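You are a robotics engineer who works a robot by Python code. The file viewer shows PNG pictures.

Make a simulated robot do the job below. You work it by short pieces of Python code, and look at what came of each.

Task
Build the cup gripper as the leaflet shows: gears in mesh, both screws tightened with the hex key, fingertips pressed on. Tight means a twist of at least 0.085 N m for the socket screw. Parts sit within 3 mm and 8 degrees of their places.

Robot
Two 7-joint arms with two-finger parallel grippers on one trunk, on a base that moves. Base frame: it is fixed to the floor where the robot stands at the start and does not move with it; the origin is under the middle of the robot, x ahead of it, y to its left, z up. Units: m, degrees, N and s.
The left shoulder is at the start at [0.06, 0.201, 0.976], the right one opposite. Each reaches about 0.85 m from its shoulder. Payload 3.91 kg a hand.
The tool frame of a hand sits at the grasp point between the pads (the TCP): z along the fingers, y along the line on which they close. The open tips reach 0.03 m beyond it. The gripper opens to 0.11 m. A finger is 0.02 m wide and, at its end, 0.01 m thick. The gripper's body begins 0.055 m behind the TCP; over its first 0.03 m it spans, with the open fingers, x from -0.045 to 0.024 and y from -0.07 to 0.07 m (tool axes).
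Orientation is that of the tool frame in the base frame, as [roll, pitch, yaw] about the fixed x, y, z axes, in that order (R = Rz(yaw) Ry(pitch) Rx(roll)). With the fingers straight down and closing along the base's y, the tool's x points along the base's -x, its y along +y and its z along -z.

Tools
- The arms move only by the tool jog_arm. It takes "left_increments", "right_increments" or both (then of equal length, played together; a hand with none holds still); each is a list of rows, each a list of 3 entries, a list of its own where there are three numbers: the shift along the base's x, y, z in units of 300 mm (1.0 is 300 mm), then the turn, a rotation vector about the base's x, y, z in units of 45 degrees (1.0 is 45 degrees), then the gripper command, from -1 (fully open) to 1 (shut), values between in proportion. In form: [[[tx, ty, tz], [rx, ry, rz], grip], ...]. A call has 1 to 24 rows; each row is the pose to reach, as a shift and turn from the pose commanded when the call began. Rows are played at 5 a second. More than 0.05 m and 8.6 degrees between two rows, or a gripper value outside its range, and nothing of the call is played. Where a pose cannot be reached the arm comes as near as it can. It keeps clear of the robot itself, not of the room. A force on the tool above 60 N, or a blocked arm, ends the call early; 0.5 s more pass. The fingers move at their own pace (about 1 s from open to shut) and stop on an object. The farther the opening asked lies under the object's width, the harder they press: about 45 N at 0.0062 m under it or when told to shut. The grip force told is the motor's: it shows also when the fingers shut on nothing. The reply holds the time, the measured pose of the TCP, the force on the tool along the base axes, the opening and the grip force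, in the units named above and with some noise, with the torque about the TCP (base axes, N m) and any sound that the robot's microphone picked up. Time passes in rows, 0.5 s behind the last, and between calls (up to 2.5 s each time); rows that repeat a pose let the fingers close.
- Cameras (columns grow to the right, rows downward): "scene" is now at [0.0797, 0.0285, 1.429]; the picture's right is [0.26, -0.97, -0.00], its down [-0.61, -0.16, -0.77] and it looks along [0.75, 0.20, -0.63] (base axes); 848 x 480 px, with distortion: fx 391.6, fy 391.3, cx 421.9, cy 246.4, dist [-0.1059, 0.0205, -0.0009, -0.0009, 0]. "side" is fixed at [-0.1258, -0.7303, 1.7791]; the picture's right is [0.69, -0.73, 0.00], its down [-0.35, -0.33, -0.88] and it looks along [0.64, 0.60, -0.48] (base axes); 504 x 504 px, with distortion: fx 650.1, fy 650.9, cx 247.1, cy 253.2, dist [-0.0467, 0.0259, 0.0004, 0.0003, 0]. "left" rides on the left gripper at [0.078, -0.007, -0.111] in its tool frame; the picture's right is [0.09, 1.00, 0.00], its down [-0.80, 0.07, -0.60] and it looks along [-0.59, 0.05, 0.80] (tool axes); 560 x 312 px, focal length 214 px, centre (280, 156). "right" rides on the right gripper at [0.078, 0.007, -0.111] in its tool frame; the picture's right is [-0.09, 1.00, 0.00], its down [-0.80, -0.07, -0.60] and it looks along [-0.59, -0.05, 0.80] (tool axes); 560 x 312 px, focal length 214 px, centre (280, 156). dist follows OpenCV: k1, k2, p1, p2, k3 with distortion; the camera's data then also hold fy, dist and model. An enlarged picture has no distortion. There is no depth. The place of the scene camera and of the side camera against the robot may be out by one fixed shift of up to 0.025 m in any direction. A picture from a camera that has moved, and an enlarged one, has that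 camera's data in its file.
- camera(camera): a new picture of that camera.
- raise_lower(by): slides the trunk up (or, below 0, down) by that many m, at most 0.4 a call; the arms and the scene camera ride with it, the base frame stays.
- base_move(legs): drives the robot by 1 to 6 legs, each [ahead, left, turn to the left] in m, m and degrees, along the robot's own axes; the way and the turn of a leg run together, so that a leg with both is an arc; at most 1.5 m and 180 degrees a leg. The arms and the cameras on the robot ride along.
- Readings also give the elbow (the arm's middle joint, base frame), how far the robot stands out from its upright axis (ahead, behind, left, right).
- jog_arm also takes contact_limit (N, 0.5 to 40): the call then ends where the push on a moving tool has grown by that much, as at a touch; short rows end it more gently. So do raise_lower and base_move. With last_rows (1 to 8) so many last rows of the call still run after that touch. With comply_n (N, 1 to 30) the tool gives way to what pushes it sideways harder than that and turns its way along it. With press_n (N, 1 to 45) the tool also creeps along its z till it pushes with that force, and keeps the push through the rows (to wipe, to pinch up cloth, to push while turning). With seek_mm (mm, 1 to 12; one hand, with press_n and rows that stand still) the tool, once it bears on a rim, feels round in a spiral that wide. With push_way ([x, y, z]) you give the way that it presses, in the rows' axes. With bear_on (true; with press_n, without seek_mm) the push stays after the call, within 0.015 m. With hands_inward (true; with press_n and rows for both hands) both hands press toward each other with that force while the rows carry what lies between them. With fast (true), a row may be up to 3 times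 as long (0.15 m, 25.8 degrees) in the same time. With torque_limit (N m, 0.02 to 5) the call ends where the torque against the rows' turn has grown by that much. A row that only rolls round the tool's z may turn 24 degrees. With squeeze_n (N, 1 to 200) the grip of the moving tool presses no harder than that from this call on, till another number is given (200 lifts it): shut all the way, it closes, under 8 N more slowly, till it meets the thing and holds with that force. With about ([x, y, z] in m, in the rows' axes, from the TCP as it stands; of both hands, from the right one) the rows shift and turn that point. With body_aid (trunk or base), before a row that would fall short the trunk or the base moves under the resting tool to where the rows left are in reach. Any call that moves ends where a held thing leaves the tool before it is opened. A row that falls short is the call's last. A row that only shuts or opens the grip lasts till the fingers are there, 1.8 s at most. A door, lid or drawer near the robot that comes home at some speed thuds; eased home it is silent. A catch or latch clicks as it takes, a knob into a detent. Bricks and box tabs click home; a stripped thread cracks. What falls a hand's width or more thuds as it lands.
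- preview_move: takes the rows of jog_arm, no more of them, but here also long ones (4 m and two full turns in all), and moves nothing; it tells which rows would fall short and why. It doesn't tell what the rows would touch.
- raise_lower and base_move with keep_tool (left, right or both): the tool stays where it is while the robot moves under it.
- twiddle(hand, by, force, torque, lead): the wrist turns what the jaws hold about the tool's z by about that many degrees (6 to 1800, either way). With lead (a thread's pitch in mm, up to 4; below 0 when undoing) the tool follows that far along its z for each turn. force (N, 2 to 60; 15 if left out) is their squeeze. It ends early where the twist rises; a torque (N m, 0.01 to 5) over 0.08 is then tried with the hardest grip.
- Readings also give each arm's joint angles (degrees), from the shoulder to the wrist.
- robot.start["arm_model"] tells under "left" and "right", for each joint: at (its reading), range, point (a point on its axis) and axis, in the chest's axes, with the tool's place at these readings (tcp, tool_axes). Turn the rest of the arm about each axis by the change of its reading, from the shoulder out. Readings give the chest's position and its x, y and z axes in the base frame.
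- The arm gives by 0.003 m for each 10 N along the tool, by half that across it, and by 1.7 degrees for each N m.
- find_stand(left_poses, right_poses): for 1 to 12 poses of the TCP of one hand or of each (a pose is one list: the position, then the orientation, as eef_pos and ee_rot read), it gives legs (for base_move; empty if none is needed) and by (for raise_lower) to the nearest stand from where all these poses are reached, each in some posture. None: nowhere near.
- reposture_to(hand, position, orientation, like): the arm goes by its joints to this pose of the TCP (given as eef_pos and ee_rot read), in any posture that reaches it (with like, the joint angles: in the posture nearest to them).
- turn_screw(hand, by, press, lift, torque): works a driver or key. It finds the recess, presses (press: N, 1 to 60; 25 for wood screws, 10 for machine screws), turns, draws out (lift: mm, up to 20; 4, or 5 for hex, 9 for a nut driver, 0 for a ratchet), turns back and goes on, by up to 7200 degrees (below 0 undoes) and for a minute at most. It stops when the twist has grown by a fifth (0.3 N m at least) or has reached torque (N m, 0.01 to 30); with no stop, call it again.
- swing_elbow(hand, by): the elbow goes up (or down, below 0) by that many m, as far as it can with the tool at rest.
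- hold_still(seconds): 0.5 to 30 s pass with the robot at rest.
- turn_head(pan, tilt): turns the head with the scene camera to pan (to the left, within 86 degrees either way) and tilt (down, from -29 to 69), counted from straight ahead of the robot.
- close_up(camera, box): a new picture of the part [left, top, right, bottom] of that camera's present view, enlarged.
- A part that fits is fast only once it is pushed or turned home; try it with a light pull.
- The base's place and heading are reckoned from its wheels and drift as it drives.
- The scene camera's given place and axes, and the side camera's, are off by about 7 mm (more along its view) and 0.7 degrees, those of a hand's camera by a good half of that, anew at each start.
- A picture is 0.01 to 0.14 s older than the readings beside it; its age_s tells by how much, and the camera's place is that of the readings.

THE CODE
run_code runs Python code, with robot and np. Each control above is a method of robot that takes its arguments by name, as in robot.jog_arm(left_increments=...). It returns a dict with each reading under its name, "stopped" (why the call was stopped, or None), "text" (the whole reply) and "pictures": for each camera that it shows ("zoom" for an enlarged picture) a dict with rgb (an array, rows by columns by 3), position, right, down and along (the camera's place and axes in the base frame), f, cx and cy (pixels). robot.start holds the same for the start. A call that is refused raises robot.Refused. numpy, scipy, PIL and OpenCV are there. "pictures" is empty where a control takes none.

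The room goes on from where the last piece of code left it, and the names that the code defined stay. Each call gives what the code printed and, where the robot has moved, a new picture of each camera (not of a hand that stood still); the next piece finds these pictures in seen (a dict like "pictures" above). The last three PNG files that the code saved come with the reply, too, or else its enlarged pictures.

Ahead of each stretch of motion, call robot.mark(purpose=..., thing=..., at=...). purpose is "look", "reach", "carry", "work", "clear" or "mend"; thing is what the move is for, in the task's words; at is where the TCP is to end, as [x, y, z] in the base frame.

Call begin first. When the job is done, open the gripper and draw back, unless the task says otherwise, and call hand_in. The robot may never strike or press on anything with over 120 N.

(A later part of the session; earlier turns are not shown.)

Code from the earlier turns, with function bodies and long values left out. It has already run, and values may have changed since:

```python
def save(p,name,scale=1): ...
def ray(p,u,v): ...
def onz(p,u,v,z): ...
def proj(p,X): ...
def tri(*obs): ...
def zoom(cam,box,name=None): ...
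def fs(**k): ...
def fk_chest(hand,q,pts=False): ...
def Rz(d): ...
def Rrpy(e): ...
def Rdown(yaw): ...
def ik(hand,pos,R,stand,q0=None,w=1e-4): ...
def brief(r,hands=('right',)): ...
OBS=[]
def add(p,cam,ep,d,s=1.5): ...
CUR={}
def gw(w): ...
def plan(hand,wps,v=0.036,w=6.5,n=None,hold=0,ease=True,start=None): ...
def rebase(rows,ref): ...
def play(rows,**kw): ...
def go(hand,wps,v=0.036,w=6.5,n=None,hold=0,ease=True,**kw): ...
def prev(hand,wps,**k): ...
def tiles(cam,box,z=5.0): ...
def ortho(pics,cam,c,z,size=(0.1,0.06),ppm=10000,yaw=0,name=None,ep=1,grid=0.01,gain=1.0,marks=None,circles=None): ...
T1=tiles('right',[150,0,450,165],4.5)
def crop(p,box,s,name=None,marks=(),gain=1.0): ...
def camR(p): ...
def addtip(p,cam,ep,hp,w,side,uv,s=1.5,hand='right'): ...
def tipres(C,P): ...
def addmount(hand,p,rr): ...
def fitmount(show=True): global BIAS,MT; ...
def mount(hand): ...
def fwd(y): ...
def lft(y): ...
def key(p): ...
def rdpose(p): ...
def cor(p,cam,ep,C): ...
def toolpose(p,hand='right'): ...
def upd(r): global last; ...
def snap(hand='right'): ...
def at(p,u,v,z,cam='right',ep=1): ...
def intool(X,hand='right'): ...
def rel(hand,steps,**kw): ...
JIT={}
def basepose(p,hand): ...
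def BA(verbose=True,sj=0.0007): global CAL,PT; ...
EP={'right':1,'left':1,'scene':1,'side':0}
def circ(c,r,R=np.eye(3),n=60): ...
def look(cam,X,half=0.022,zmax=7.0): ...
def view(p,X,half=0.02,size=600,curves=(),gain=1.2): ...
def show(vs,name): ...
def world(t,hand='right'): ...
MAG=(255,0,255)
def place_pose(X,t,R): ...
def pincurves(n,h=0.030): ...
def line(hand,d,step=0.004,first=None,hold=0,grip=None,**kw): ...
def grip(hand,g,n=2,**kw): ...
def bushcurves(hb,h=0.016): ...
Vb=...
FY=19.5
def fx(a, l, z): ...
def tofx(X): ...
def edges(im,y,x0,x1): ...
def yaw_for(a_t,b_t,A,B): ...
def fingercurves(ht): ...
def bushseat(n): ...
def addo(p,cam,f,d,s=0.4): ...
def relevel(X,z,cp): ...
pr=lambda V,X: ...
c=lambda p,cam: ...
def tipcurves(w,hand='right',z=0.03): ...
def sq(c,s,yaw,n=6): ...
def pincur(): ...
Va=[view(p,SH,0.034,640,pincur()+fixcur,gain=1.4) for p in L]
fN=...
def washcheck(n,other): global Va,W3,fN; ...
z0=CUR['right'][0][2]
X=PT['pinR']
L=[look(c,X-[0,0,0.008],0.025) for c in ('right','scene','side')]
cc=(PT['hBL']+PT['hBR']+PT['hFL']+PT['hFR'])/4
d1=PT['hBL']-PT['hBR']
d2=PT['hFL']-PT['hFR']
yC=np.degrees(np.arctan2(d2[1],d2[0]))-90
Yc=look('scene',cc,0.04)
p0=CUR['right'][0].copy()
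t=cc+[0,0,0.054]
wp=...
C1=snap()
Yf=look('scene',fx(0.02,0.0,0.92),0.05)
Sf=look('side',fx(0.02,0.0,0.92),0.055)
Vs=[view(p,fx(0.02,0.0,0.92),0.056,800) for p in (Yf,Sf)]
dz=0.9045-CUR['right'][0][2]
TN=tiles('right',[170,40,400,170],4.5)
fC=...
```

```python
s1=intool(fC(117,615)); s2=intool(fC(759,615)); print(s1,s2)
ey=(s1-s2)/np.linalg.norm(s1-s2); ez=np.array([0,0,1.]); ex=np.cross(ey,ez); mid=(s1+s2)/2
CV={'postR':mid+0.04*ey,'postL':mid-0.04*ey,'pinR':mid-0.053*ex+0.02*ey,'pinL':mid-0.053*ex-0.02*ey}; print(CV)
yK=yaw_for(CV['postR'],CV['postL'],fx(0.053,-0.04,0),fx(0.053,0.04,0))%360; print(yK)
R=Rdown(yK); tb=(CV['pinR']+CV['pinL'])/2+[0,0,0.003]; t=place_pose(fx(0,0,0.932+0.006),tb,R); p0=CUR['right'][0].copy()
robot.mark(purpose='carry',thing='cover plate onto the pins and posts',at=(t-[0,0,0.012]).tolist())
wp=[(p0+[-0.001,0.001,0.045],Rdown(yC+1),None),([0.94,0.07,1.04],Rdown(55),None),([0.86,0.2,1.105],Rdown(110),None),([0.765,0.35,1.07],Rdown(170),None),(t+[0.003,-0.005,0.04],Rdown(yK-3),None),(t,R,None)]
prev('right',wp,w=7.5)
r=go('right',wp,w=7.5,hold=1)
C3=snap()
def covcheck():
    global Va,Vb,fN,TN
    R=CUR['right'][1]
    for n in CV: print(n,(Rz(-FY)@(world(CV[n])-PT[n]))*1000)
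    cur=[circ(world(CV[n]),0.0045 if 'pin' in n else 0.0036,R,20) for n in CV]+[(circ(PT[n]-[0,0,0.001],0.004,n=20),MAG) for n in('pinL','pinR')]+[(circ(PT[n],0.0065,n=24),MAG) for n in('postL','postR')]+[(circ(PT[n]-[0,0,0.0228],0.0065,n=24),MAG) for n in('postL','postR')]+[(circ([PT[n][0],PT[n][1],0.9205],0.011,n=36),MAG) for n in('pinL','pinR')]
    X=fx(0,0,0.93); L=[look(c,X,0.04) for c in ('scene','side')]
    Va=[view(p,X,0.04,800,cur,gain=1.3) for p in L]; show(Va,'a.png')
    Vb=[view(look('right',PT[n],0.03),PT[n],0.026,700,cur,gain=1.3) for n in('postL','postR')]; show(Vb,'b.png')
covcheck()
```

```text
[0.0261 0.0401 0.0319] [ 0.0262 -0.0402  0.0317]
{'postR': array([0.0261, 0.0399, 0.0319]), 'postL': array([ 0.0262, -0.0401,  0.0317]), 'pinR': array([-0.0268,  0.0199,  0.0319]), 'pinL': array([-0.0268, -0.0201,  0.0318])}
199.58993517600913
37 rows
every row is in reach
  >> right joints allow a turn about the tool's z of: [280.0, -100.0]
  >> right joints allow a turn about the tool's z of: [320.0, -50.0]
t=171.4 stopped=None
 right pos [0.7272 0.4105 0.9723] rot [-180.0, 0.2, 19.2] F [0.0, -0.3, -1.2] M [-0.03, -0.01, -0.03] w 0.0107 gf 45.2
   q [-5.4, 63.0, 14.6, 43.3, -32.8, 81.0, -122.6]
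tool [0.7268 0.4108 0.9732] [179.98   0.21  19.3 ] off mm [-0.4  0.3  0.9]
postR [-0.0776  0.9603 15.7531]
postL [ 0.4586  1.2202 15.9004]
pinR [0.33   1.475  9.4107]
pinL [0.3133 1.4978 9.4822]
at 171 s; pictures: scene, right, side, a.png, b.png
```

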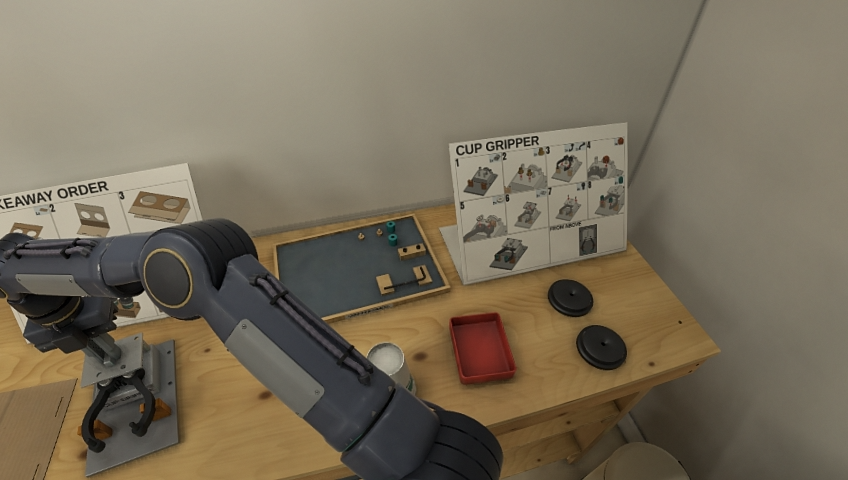

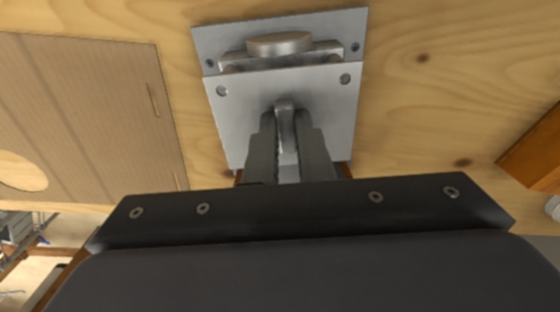

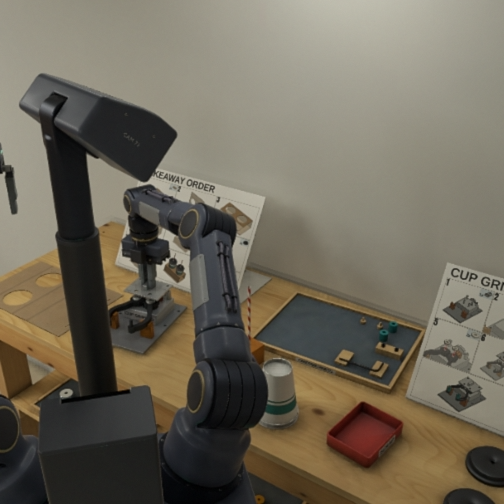

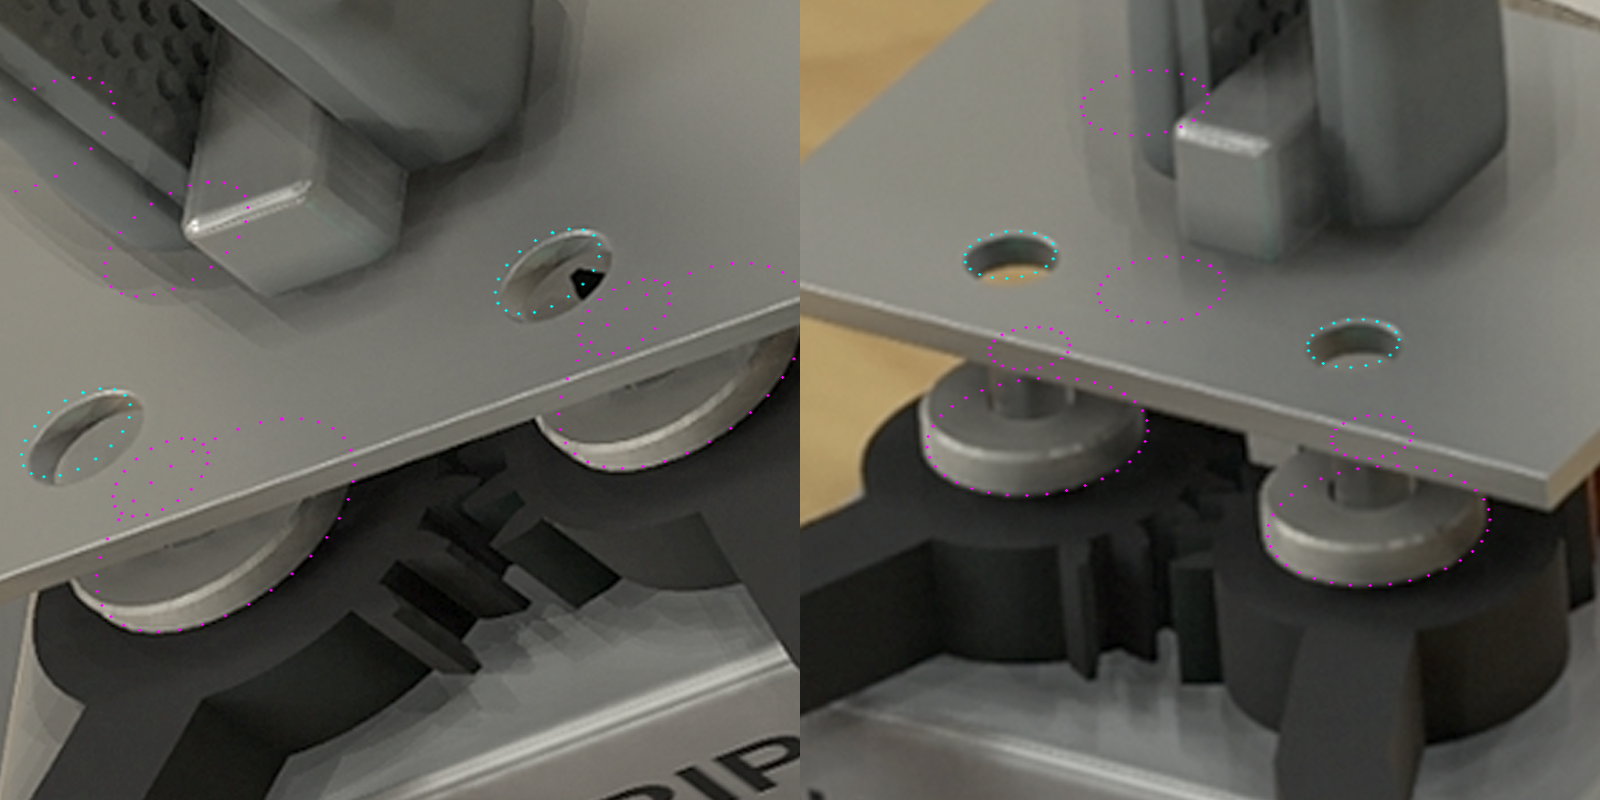

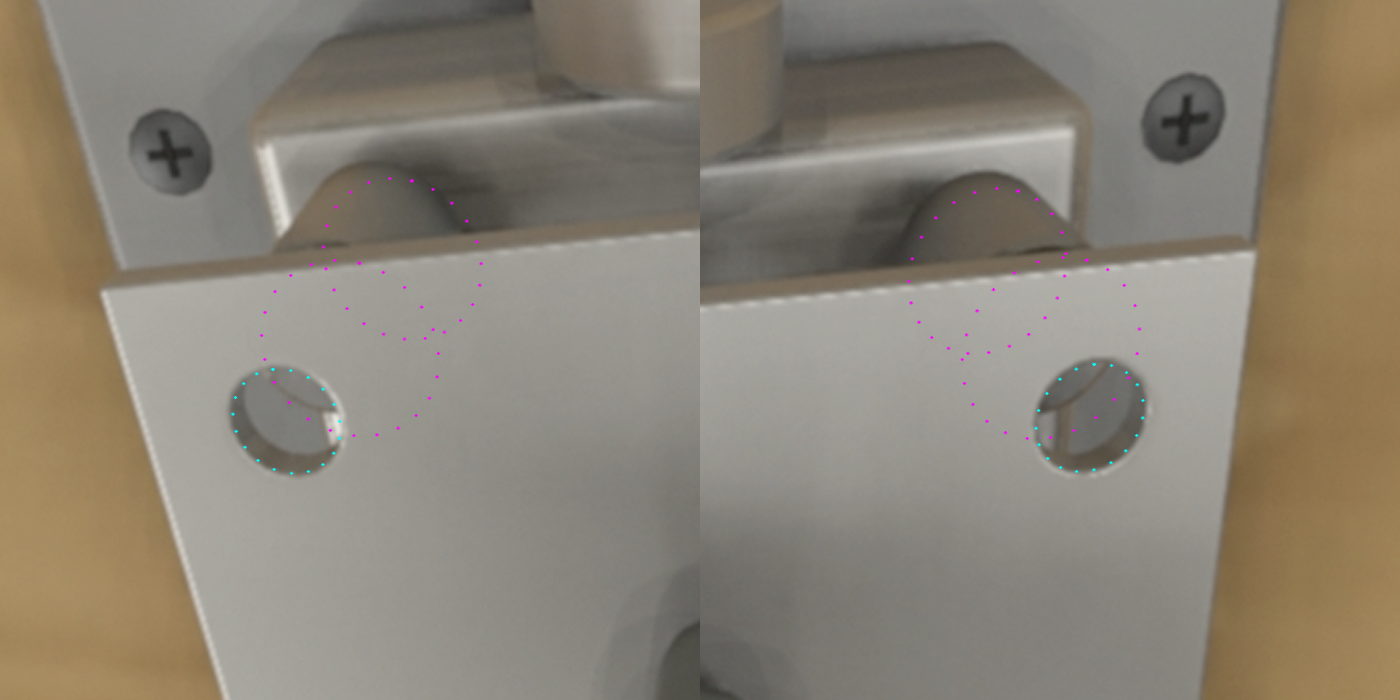

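```python
add(Vb[0],'right',1,dict(sBL=(170,153)),3); add(Vb[1],'right',1,dict(sBR=(484,119)),3)
add(Va[0],'scene',1,dict(c1=(83,438),c2=(555,276)),2); add(Va[1],'side',0,dict(c1=(212,259),c2=(555,344)),2)
BA(['c1','c2','pinL','pinR']); CUR['right']=toolpose(C3); print(JIT[key(C3)])
for n in CV: print(n,(Rz(-FY)@(world(CV[n])-PT[n]))*1000)
for a,n in(('c1','pinL'),('c2','pinR')):
    print(n,(Rz(-FY)@(PT[a]-PT[n]))*1000,[(Rz(-FY)@(onz(cor(o[0],o[1],o[2],CAL),o[4],o[5],world(CV[n])[2])-PT[n]))*1000 for o in OBS if o[3]==a])
covcheck()
```

```text
rms 0.39 right [-0.0045  0.0029  0.008  -0.0003 -0.0025  0.0086] [0.0002 0.0007 0.0008 0.0017 0.0013 0.0011] tip [-0.0006  0.0001  0.    ]
c1 [0.6943 0.4198 0.9417] +- [0.8 1.  1.4]
c2 [0.7068 0.3812 0.9427] +- [0.8 0.9 1.3]
pinL [0.6955 0.4199 0.9316] +- [0.4 0.4 1. ]
pinR [0.7086 0.3821 0.9316] +- [0.4 0.4 1. ]
[[0.1, -0.0, 0.0], [0.4, 0.3, -0.5], [-0.3, -0.5, 0.2], [0.8, 0.2, 0.1], [-0.1, -0.2, 0.3], [0.1, 0.2, 0.1], [-0.6, 0.1, -0.6], [-0.3, -1.2, 0.2], [0.0, 0.2, -0.1], [-0.2, 0.2, 0.1], [0.3, 0.1, 0.4], [0.1, 0.1, 0.0], [0.0, -0.4, -0.0], [-0.4, -0.9, -0.3], [0.4, 1.0, 0.3], [-0.2, 0.3, -0.4], [-0.1, 0.2, -0.0]]
[-0.0003 -0.0012  0.0002]
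postR [-1.3812 -0.2508 16.2769]
postL [-0.8564 -0.0083 16.4264]
pinR [-0.9544  0.2528  9.931 ]
pinL [-0.984   0.2502 10.0079]
pinL [-1.1406  0.3503 10.0446] [array([-1.1308,  0.4009, 10.0079]), array([-1.074 ,  0.3212, 10.0079])]
pinR [-1.9635 -0.2243 11.0399] [array([-1.0649,  0.4223,  9.931 ]), array([-0.4673,  0.7467,  9.931 ])]
postR [-1.3812 -0.2508 16.2769]
postL [-0.8564 -0.0083 16.4264]
pinR [-0.9544  0.2528  9.931 ]
pinL [-0.984   0.2502 10.0079]
at 171 s; pictures: a.png, b.png
```

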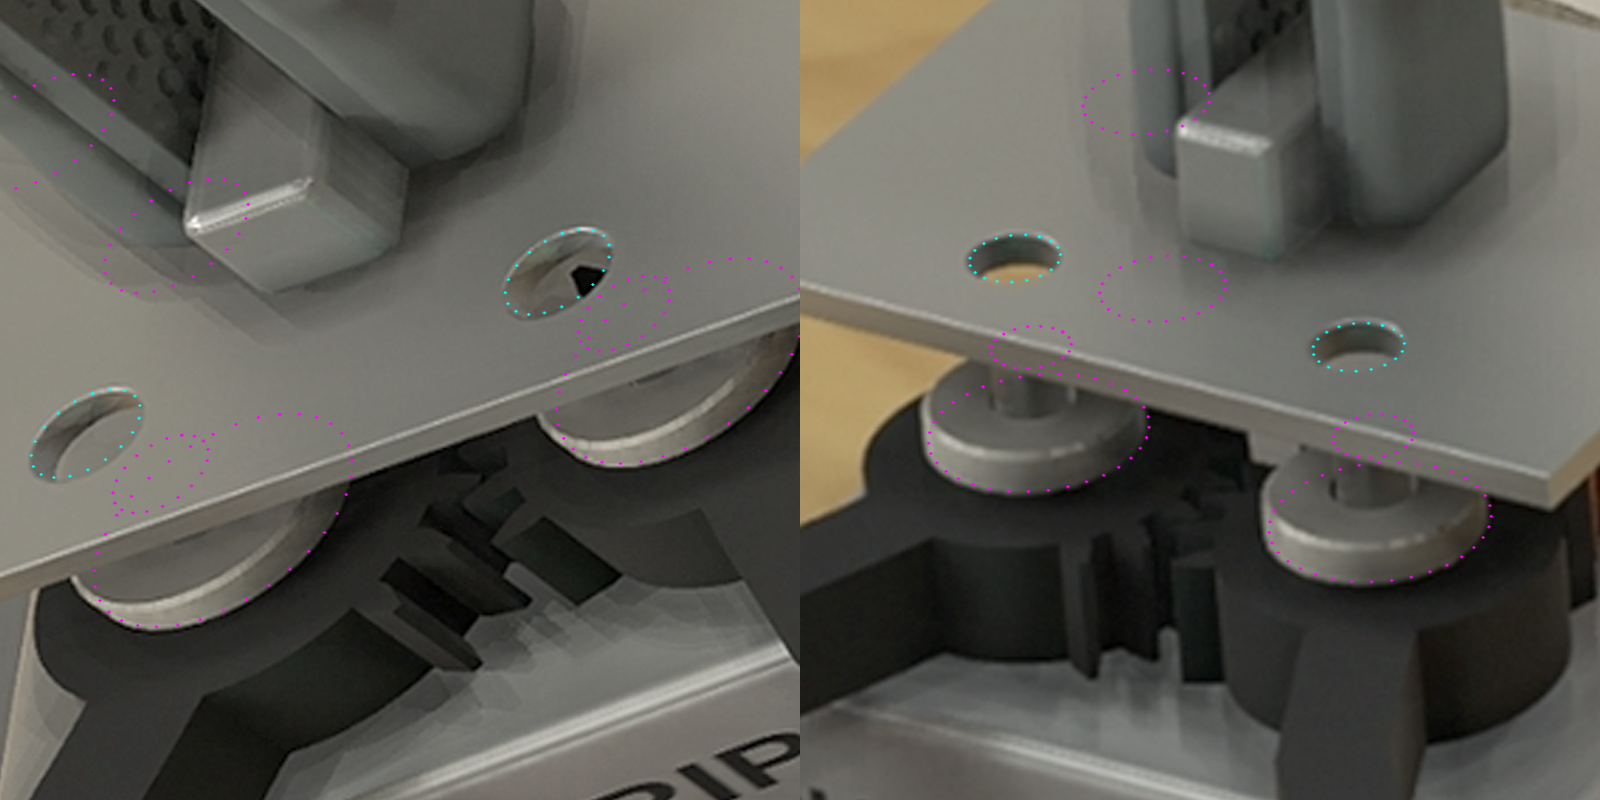

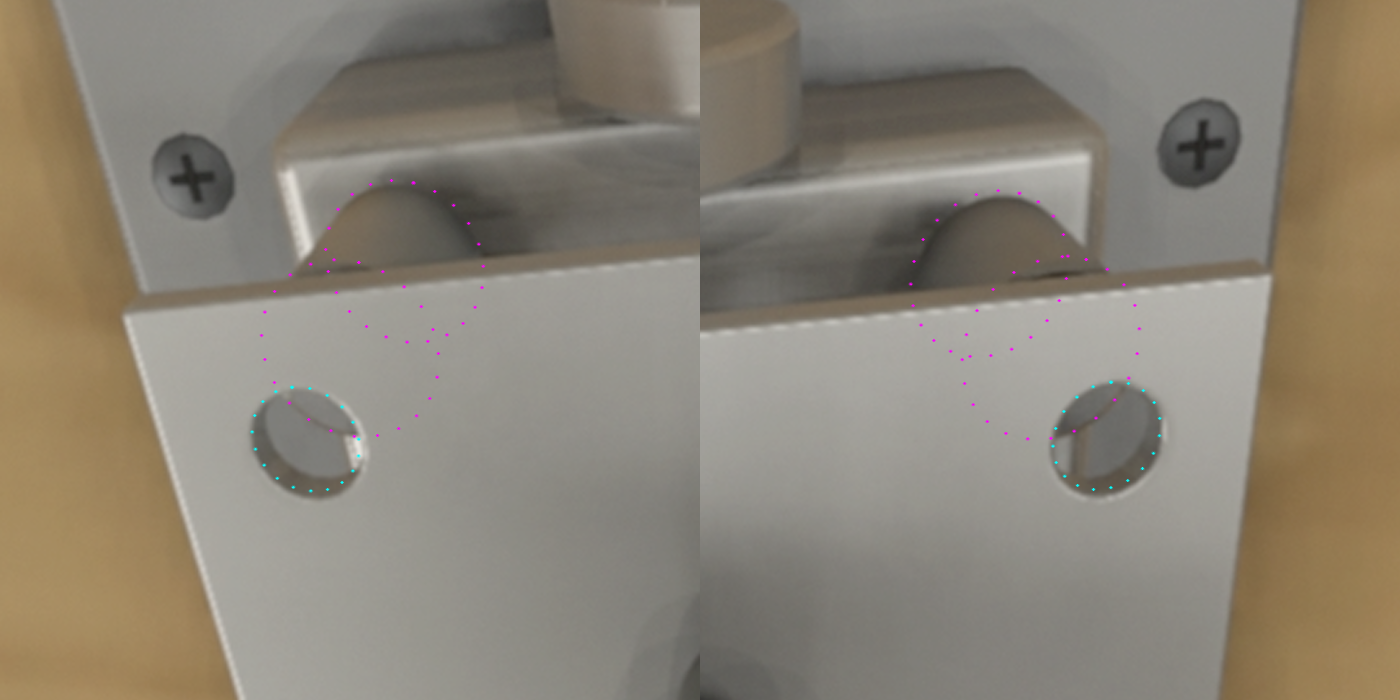

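```python
z0=CUR['right'][0][2]; f0=0.0012*fwd(FY)-0.00015*lft(FY)
r=rel('right',[(f0+[0,0,z],[0,0,0.25],None) for z in np.arange(-0.002,-0.0175,-0.002)],contact_limit=4)
print('went down mm',(z0-CUR['right'][0][2])*1000)
C4=snap(); covcheck()
```

```text
>> right joints allow a turn about the tool's z of: [320.0, -50.0] | stopped in row 8 (right hand): the force on the tool changed by as much as was asked; the commanded pose now lies on the row's line, as far along as the tool got
t=173.7 stopped=stopped in row 8 (right hand): the force on the tool changed by as much as was asked; the commanded pose now lies on the row's line, as far along as the tool got
 right pos [0.728  0.4095 0.9606] rot [-180.0, 0.3, 19.7] F [-0.5, 0.3, -0.2] M [0.01, -0.02, 0.0] w 0.0107 gf 44.7
   q [-4.9, 63.8, 14.4, 43.8, -33.0, 79.6, -123.1]
went down mm 11.889601689446083
tool [0.7282 0.4105 0.9611] [-180.      0.2    19.73] off mm [0.2 1.  0.5]
postR [0.7903 0.1526 4.0669]
postL [0.7264 0.3958 4.2538]
pinR [ 1.0694  0.2663 -2.2837]
pinL [ 0.7454  0.264  -2.1882]
at 174 s; pictures: scene, right, side, a.png, b.png
```

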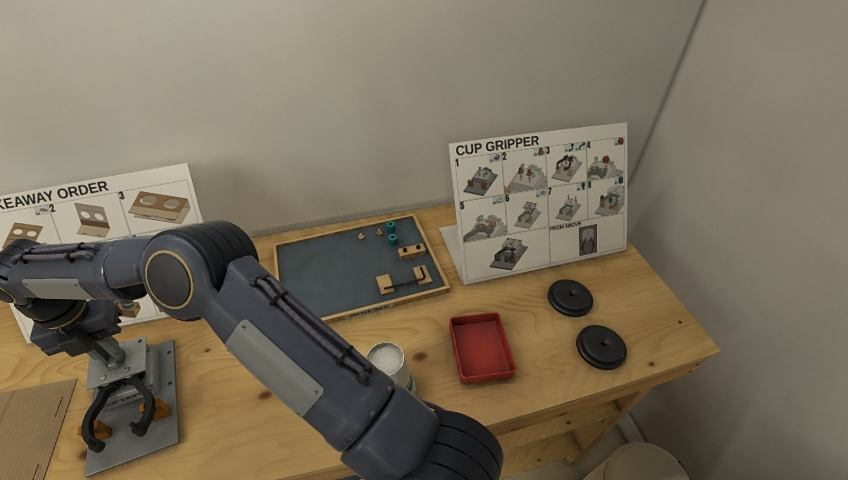

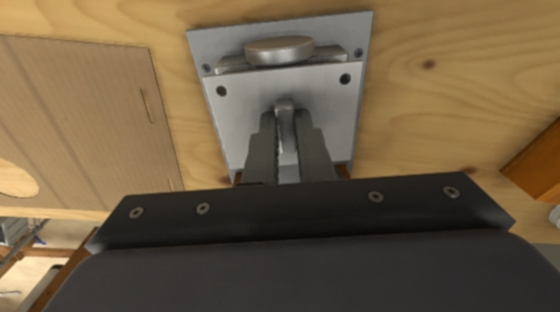

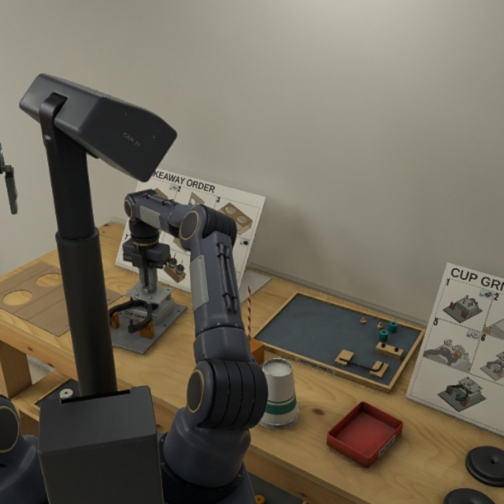

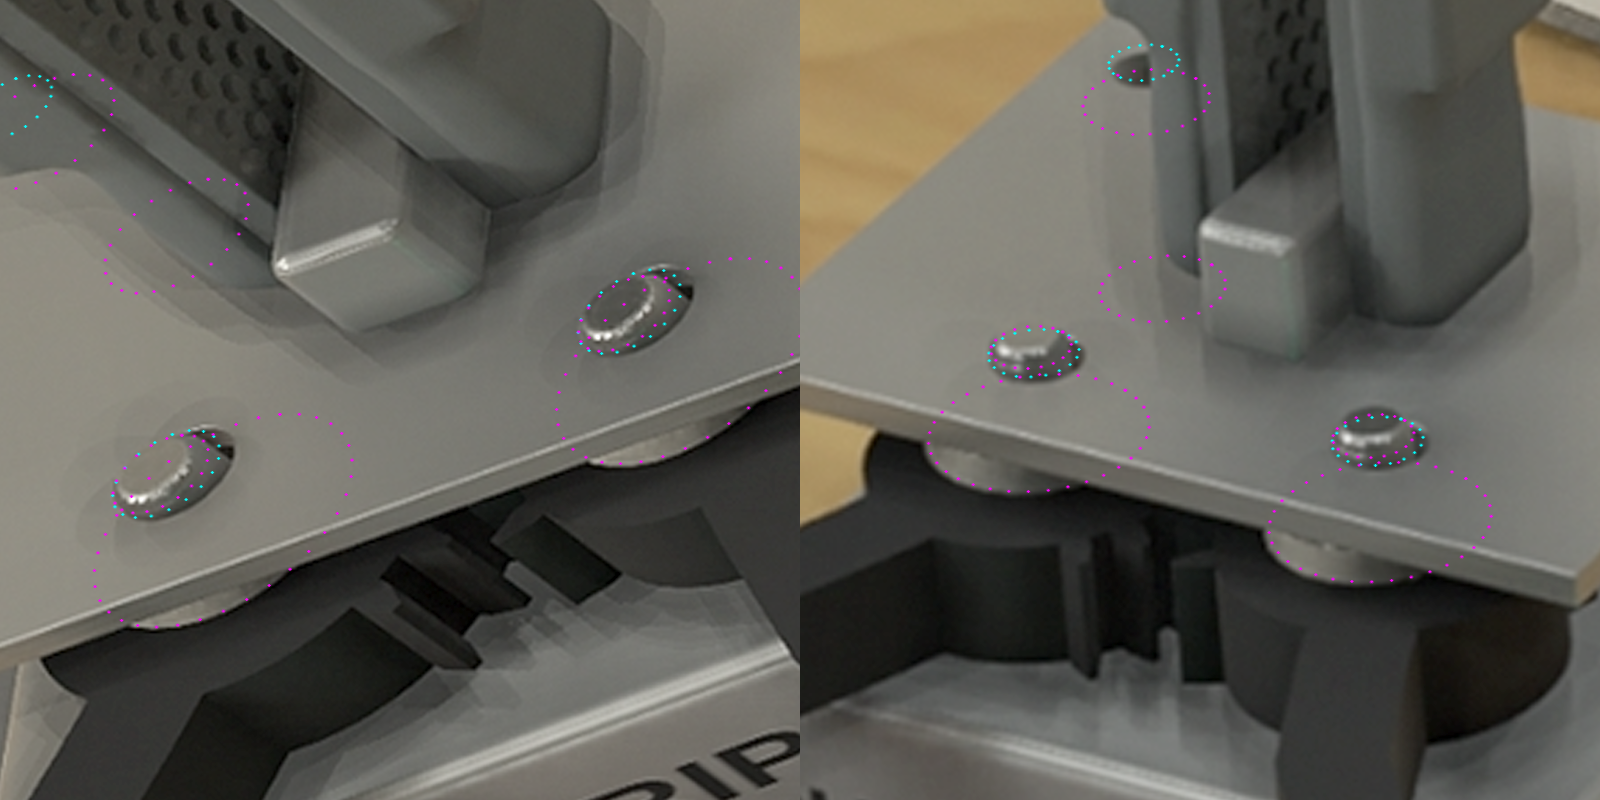

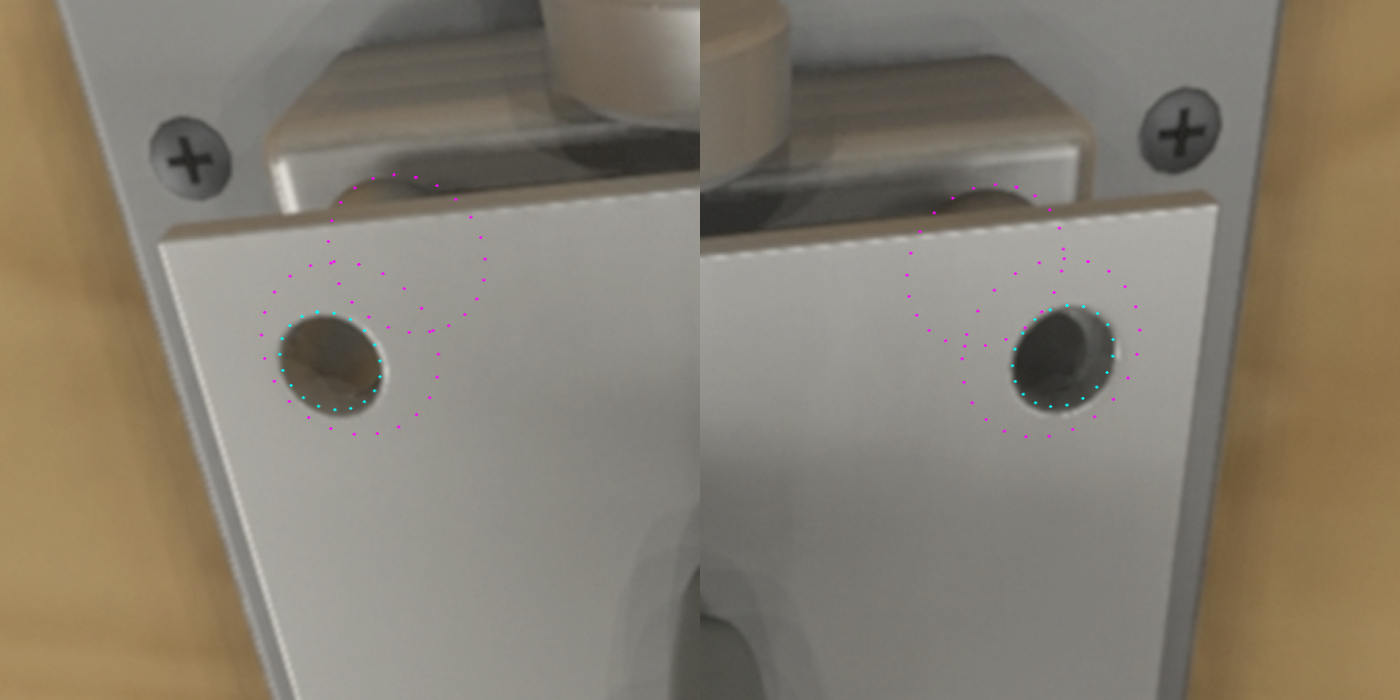

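```python
p0=CUR['right'][0].copy()
robot.mark(purpose='clear',thing='cover plate',at=(p0+[0,0,0.04]).tolist())
r=rel('right',[([0,0,0],None,gw(0.018))]*2+[([0,0,z],None,None) for z in (0.004,0.014,0.028,0.04)])
yS=17.0; X=PT['scr1']; t=X+[0,0,0.039]
robot.mark(purpose='reach',thing='first screw',at=(t-[0,0,0.014]).tolist())
wp=[([0.77,0.34,1.06],Rdown(165),None),([0.86,0.19,1.09],Rdown(105),None),([0.95,0.0,1.04],Rdown(50),None),(t+[-0.005,0.012,0.04],Rdown(yS+5),None),(t,Rdown(yS),None)]
r=go('right',wp,w=7.5,hold=1)
S1p=snap(); Pa=look('right',X,0.03)
im,fP=ortho([Pa],'right',X,X[2],(0.06,0.05),14000,yaw=yS,name='a.png',marks=[X,CUR['right'][0]],circles=[(X,0.005)],gain=1.5)
Yf=look('scene',fx(0.03,0.0,0.93),0.05); Sf=look('side',fx(0.03,0.0,0.93),0.06)
Vs=[view(p,fx(0.03,0.0,0.928),0.062,850,[(circ(PT[n],0.003,n=16),MAG) for n in('postL','postR')],gain=1.4) for p in (Yf,Sf)]; show(Vs,'b.png')
```

```text
  >> right joints allow a turn about the tool's z of: [310.0, -50.0]
t=175.7 stopped=None
 right pos [0.7267 0.4101 1.0013] rot [179.9, 0.3, 19.7] F [-0.4, -0.5, -0.4] M [0.0, -0.01, 0.0] w 0.0180 gf 0.0
   q [-6.5, 61.9, 14.7, 40.6, -32.4, 84.8, -123.9]
  >> right joints allow a turn about the tool's z of: [230.0, -160.0]
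  >> right joints allow a turn about the tool's z of: [220.0, -170.0]
t=183.2 stopped=None
 right pos [ 0.9939 -0.1174  0.9274] rot [-179.8, -0.2, -162.9] F [0.0, -0.4, -0.1] M [0.02, 0.03, -0.03] w 0.0180 gf 0.0
   q [39.2, 34.2, -22.0, 72.2, 1.0, 58.8, -16.6]
tool [ 0.9927 -0.1181  0.9279] [-179.8    -0.21 -162.94] off mm [-1.2 -0.7  0.5]
at 183 s; pictures: scene, right, side, a.png, b.png
```

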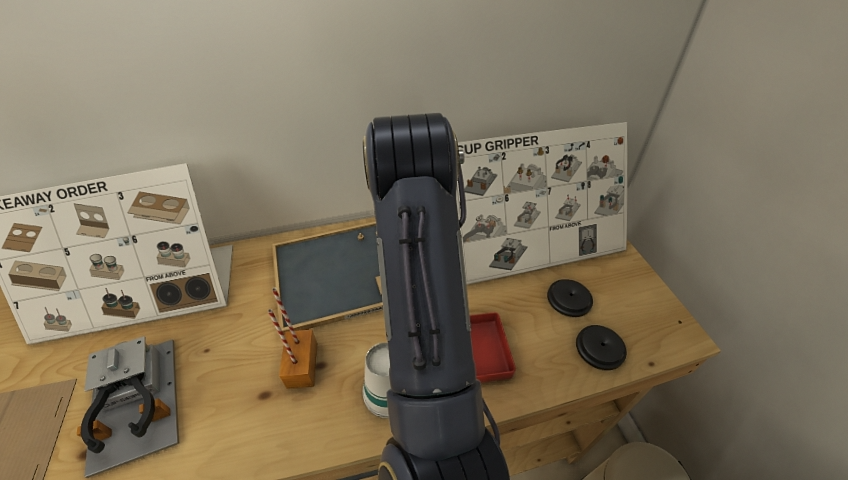

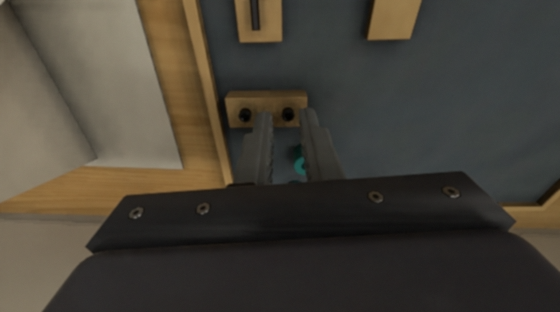

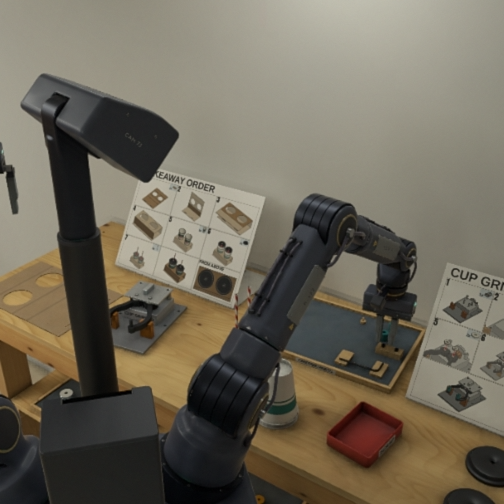

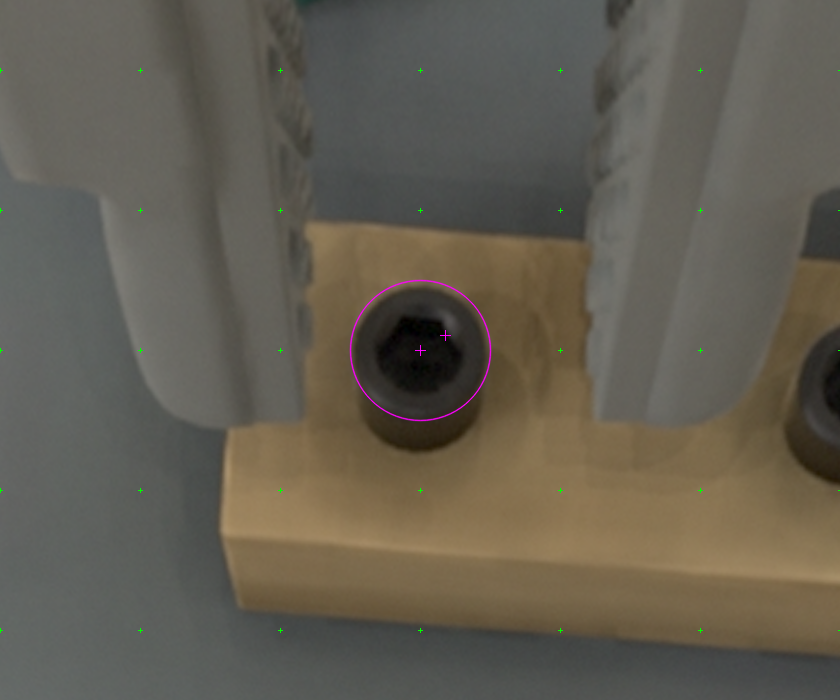

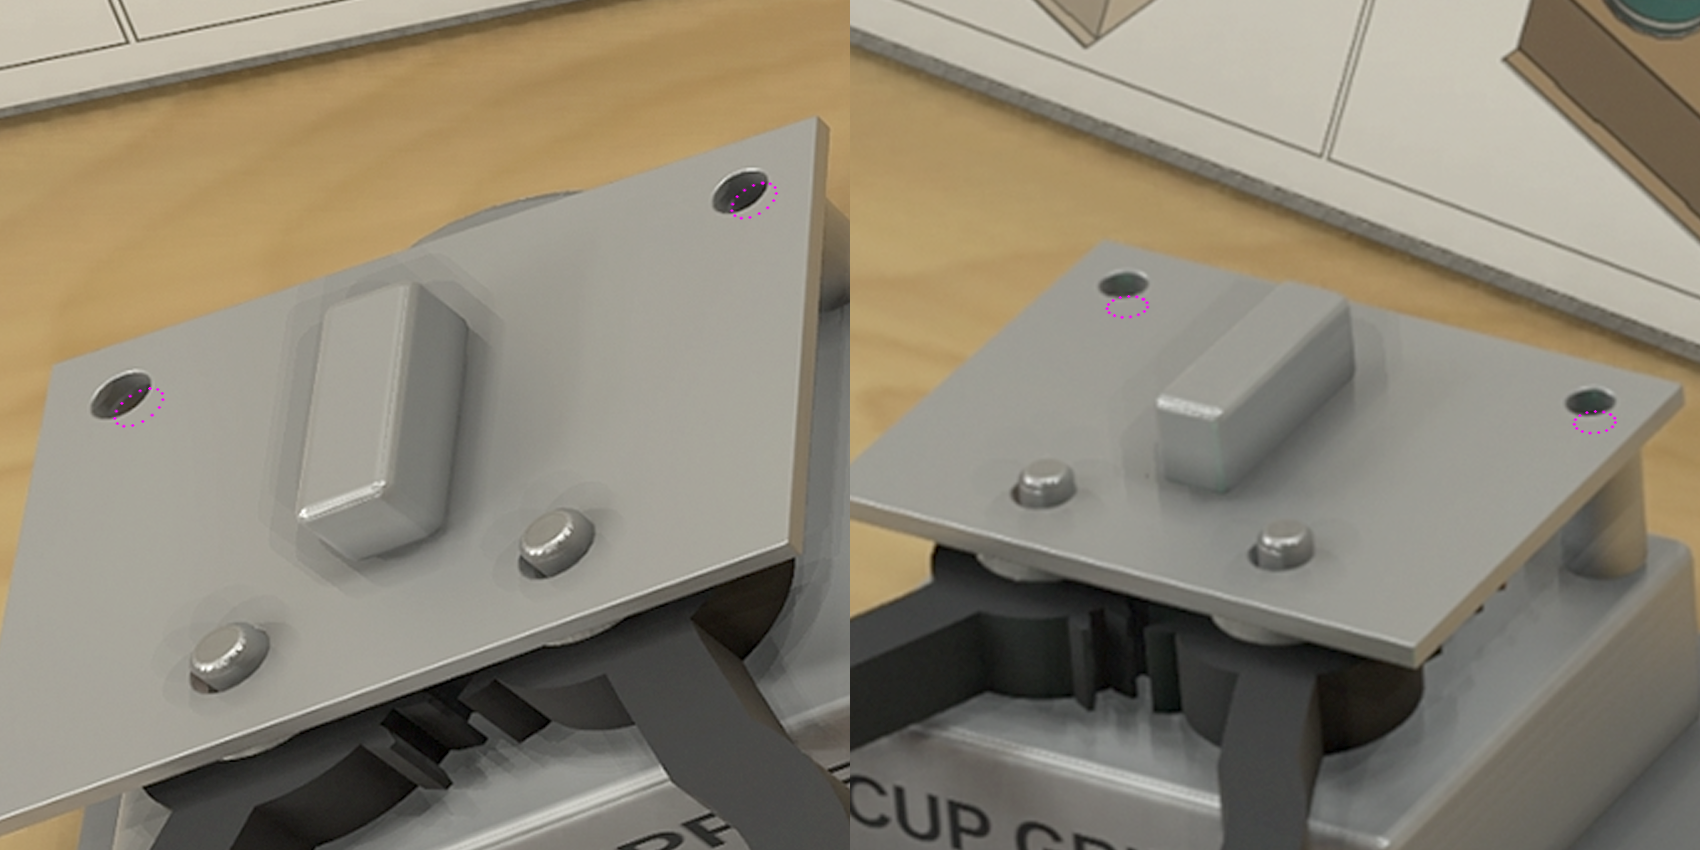

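```python
for n,a,b in(('postL',(121,395),(273.5,284)),('postR',(740,191),(741,402))):
    z=PT[n][2]+0.0033
    print(n,[(Rz(-FY)@(onz(cor(V,V['cam'],EP[V['cam']],CAL),*uv,z)-PT[n])*1000).round(2) for V,uv in zip(Vs,(a,b))])
addo(Pa,'right',fP,dict(scr1=(419.5,354)),1.5)
Xw=fP(419.5,354); d=Xw-CUR['right'][0]; d[2]=0; print(d,X)
dz=X[2]-0.005+0.03-CUR['right'][0][2]
r=line('right',[0,0,dz],0.003,first=d,contact_limit=3,hold=1)
S2p=snap(); Pa=look('right',X,0.02)
im,fP=ortho([Pa],'right',X,X[2],(0.04,0.04),18000,yaw=yS,name='a.png',marks=[X,CUR['right'][0]],circles=[(Xw,0.005)],gain=1.5)
Ps=look('side',X,0.02); show([view(Ps,X,0.022,600,tipcurves(0.018),gain=1.5)],'b.png')
```

```text
postL [array([0.36, 0.43, 3.3 ]), array([0.72, 0.77, 3.3 ])]
postR [array([-0.31,  0.23,  3.3 ]), array([0.01, 0.37, 3.3 ])]
[-0.0018  0.0014  0.    ] [ 0.9912 -0.1167  0.8904]
  >> right joints allow a turn about the tool's z of: [220.0, -180.0]
t=184.9 stopped=None
 right pos [ 0.9901 -0.1165  0.9156] rot [-179.8, -0.2, -162.8] F [0.5, -0.1, -1.0] M [-0.03, 0.0, 0.0] w 0.0180 gf 0.1
   q [39.4, 35.2, -21.9, 73.1, 1.2, 56.9, -16.6]
tool [ 0.9903 -0.1174  0.916 ] [-179.73   -0.04 -162.86] off mm [ 0.2 -0.9  0.4]
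at 185 s; pictures: scene, right, side, a.png, b.png
```

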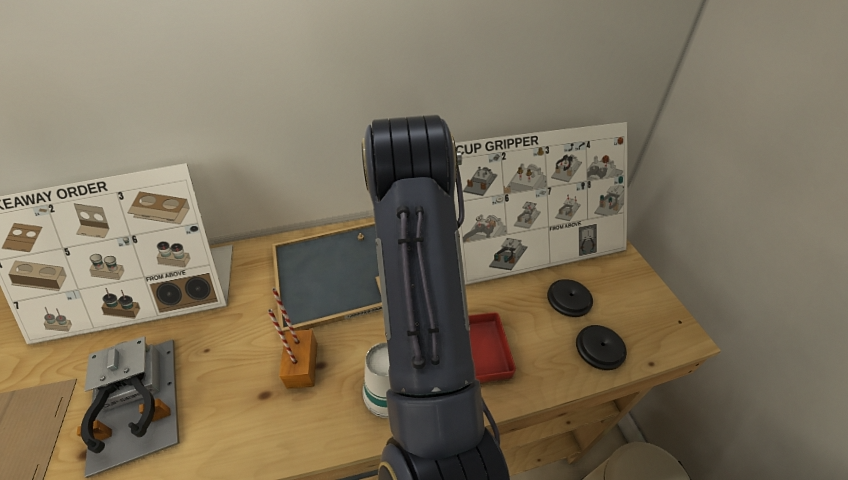

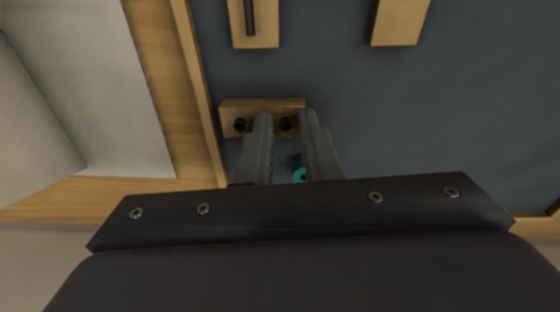

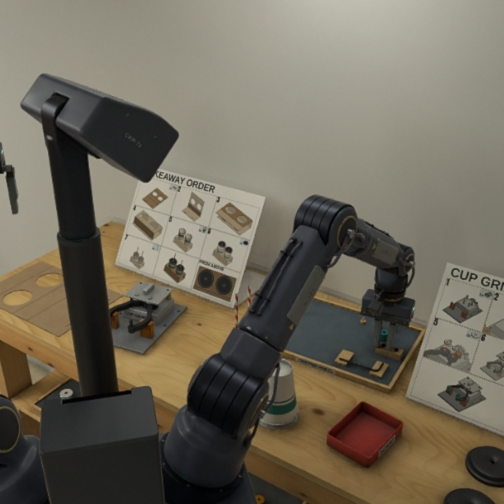

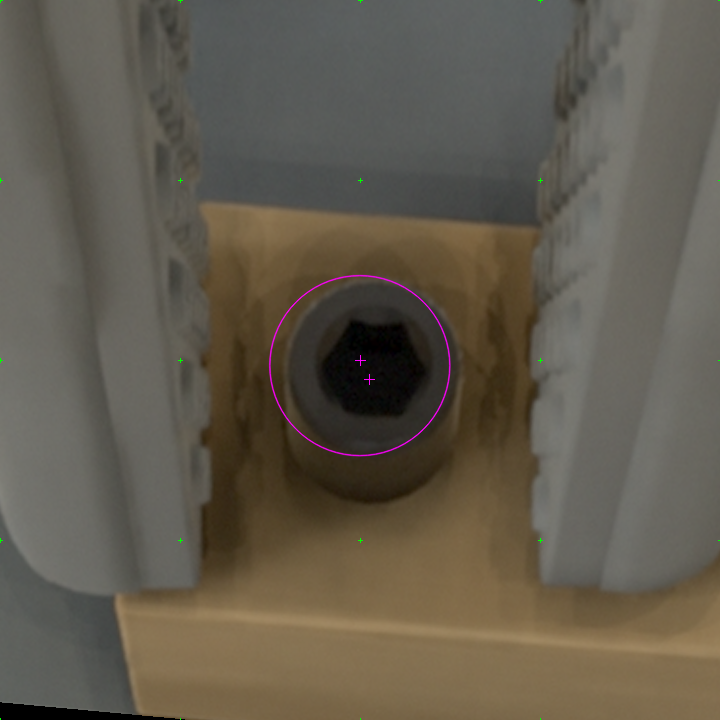

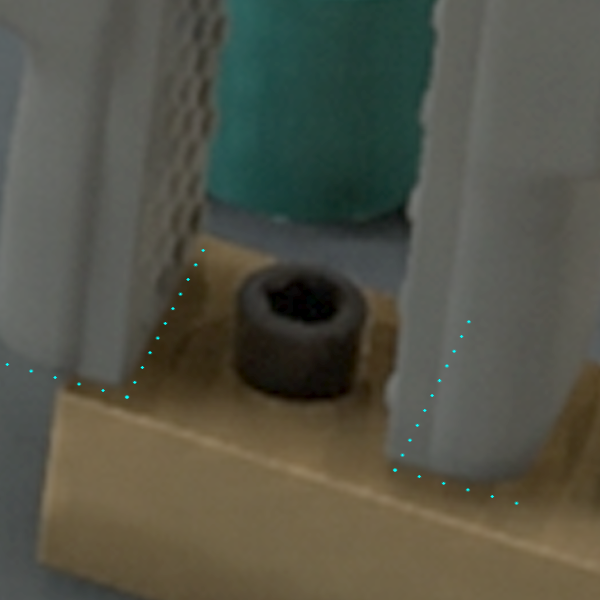

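```python
f0=0.0004*fwd(yS)-0.0002*lft(yS)+[0,0,-0.0004]
r=rel('right',[(f0,None,None),(f0,None,1),(f0,None,1)],squeeze_n=20)
S3p=snap(); Pa=look('right',X,0.02)
im,fP=ortho([Pa],'right',X,X[2],(0.04,0.04),18000,yaw=yS,name='c.png',marks=[X,CUR['right'][0]],gain=1.5)
hs=np.array([0,0,CUR['right'][0][2]-X[2]]); print(hs)
ZC=PT['postL'][2]+0.0033
R=Rdown(20); HL=PT['postL'].copy(); HL[2]=ZC; t=place_pose(HL+[0,0,0.027],hs,R)
robot.mark(purpose='carry',thing='first screw into the left post',at=(t-[0,0,0.012]).tolist())
r=line('right',[0,0,0.022],0.0055,contact_limit=6)
if not r['stopped'] and r['right_grip_width']>0.007:
    wp=[([0.96,-0.03,1.03],Rdown(17),None),([0.86,0.18,1.085],Rdown(18),None),([0.775,0.39,1.06],R,None),(t+[0.002,-0.004,0.03],R,None),(t,R,None)]
    r=go('right',wp,hold=1)
    S4p=snap()
    def scrcheck(H,Ls=0.012):
        global Va
        R=CUR['right'][1]; print('tip err mm',(Rz(-FY)@(world(hs+[0,0,0.006+Ls])-H))*1000)
        cur=[circ(world(hs),0.005,R,20),circ(world(hs+[0,0,0.006]),0.005,R,20),circ(world(hs+[0,0,0.006+Ls]),0.003,R,16),(circ(H,0.0036,n=20),MAG)]
        Va=[view(look(c,H+[0,0,0.01],0.025),H+[0,0,0.01],0.022,600,cur,gain=1.5) for c in('right','scene','side')]; show(Va,'a.png')
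    scrcheck(HL)
```

```text
>> right joints allow a turn about the tool's z of: [220.0, -180.0]
t=186.2 stopped=None
 right pos [ 0.9917 -0.116   0.9155] rot [-179.8, -0.3, -162.8] F [0.3, -0.1, 0.3] M [-0.01, -0.01, 0.01] w 0.0092 gf 22.0
   q [39.5, 35.4, -21.8, 72.6, 1.3, 57.2, -16.6]
tool [ 0.9916 -0.117   0.9156] [-179.77   -0.4  -162.92] off mm [-0.1 -1.   0.1]
[0.     0.     0.0252]
  >> right joints allow a turn about the tool's z of: [220.0, -170.0]
t=187.6 stopped=None
 right pos [ 0.9918 -0.1166  0.9384] rot [-179.8, -0.4, -162.8] F [0.0, 0.2, -0.6] M [-0.04, 0.0, 0.03] w 0.0092 gf 22.3
   q [38.6, 33.3, -22.2, 72.1, 0.6, 60.0, -16.2]
  >> right hand out of reach, approached as far as the arm can: row 22 (row 22: joint 4 at its end (1 is at the shoulder); short by 0.021 m and 0.0 degrees) | right joints allow a turn about the tool's z of: [120.0, -210.0]
  >> right joints allow a turn about the tool's z of: [120.0, -210.0]
t=193.2 stopped=None
 right pos [0.7437 0.4432 1.0227] rot [179.7, 0.3, -160.2] F [-0.5, 0.6, -1.2] M [0.0, -0.01, -0.02] w 0.0092 gf 22.3
   q [-12.7, 76.0, -13.8, 7.7, -6.7, 99.3, 45.0]
tool [0.7439 0.4426 1.0233] [ 179.81    0.42 -160.29] off mm [ 0.2 -0.6  0.6]
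tip err mm [  0.6291 -14.6234  51.7424]
at 193 s; pictures: scene, right, side, c.png, a.png
```

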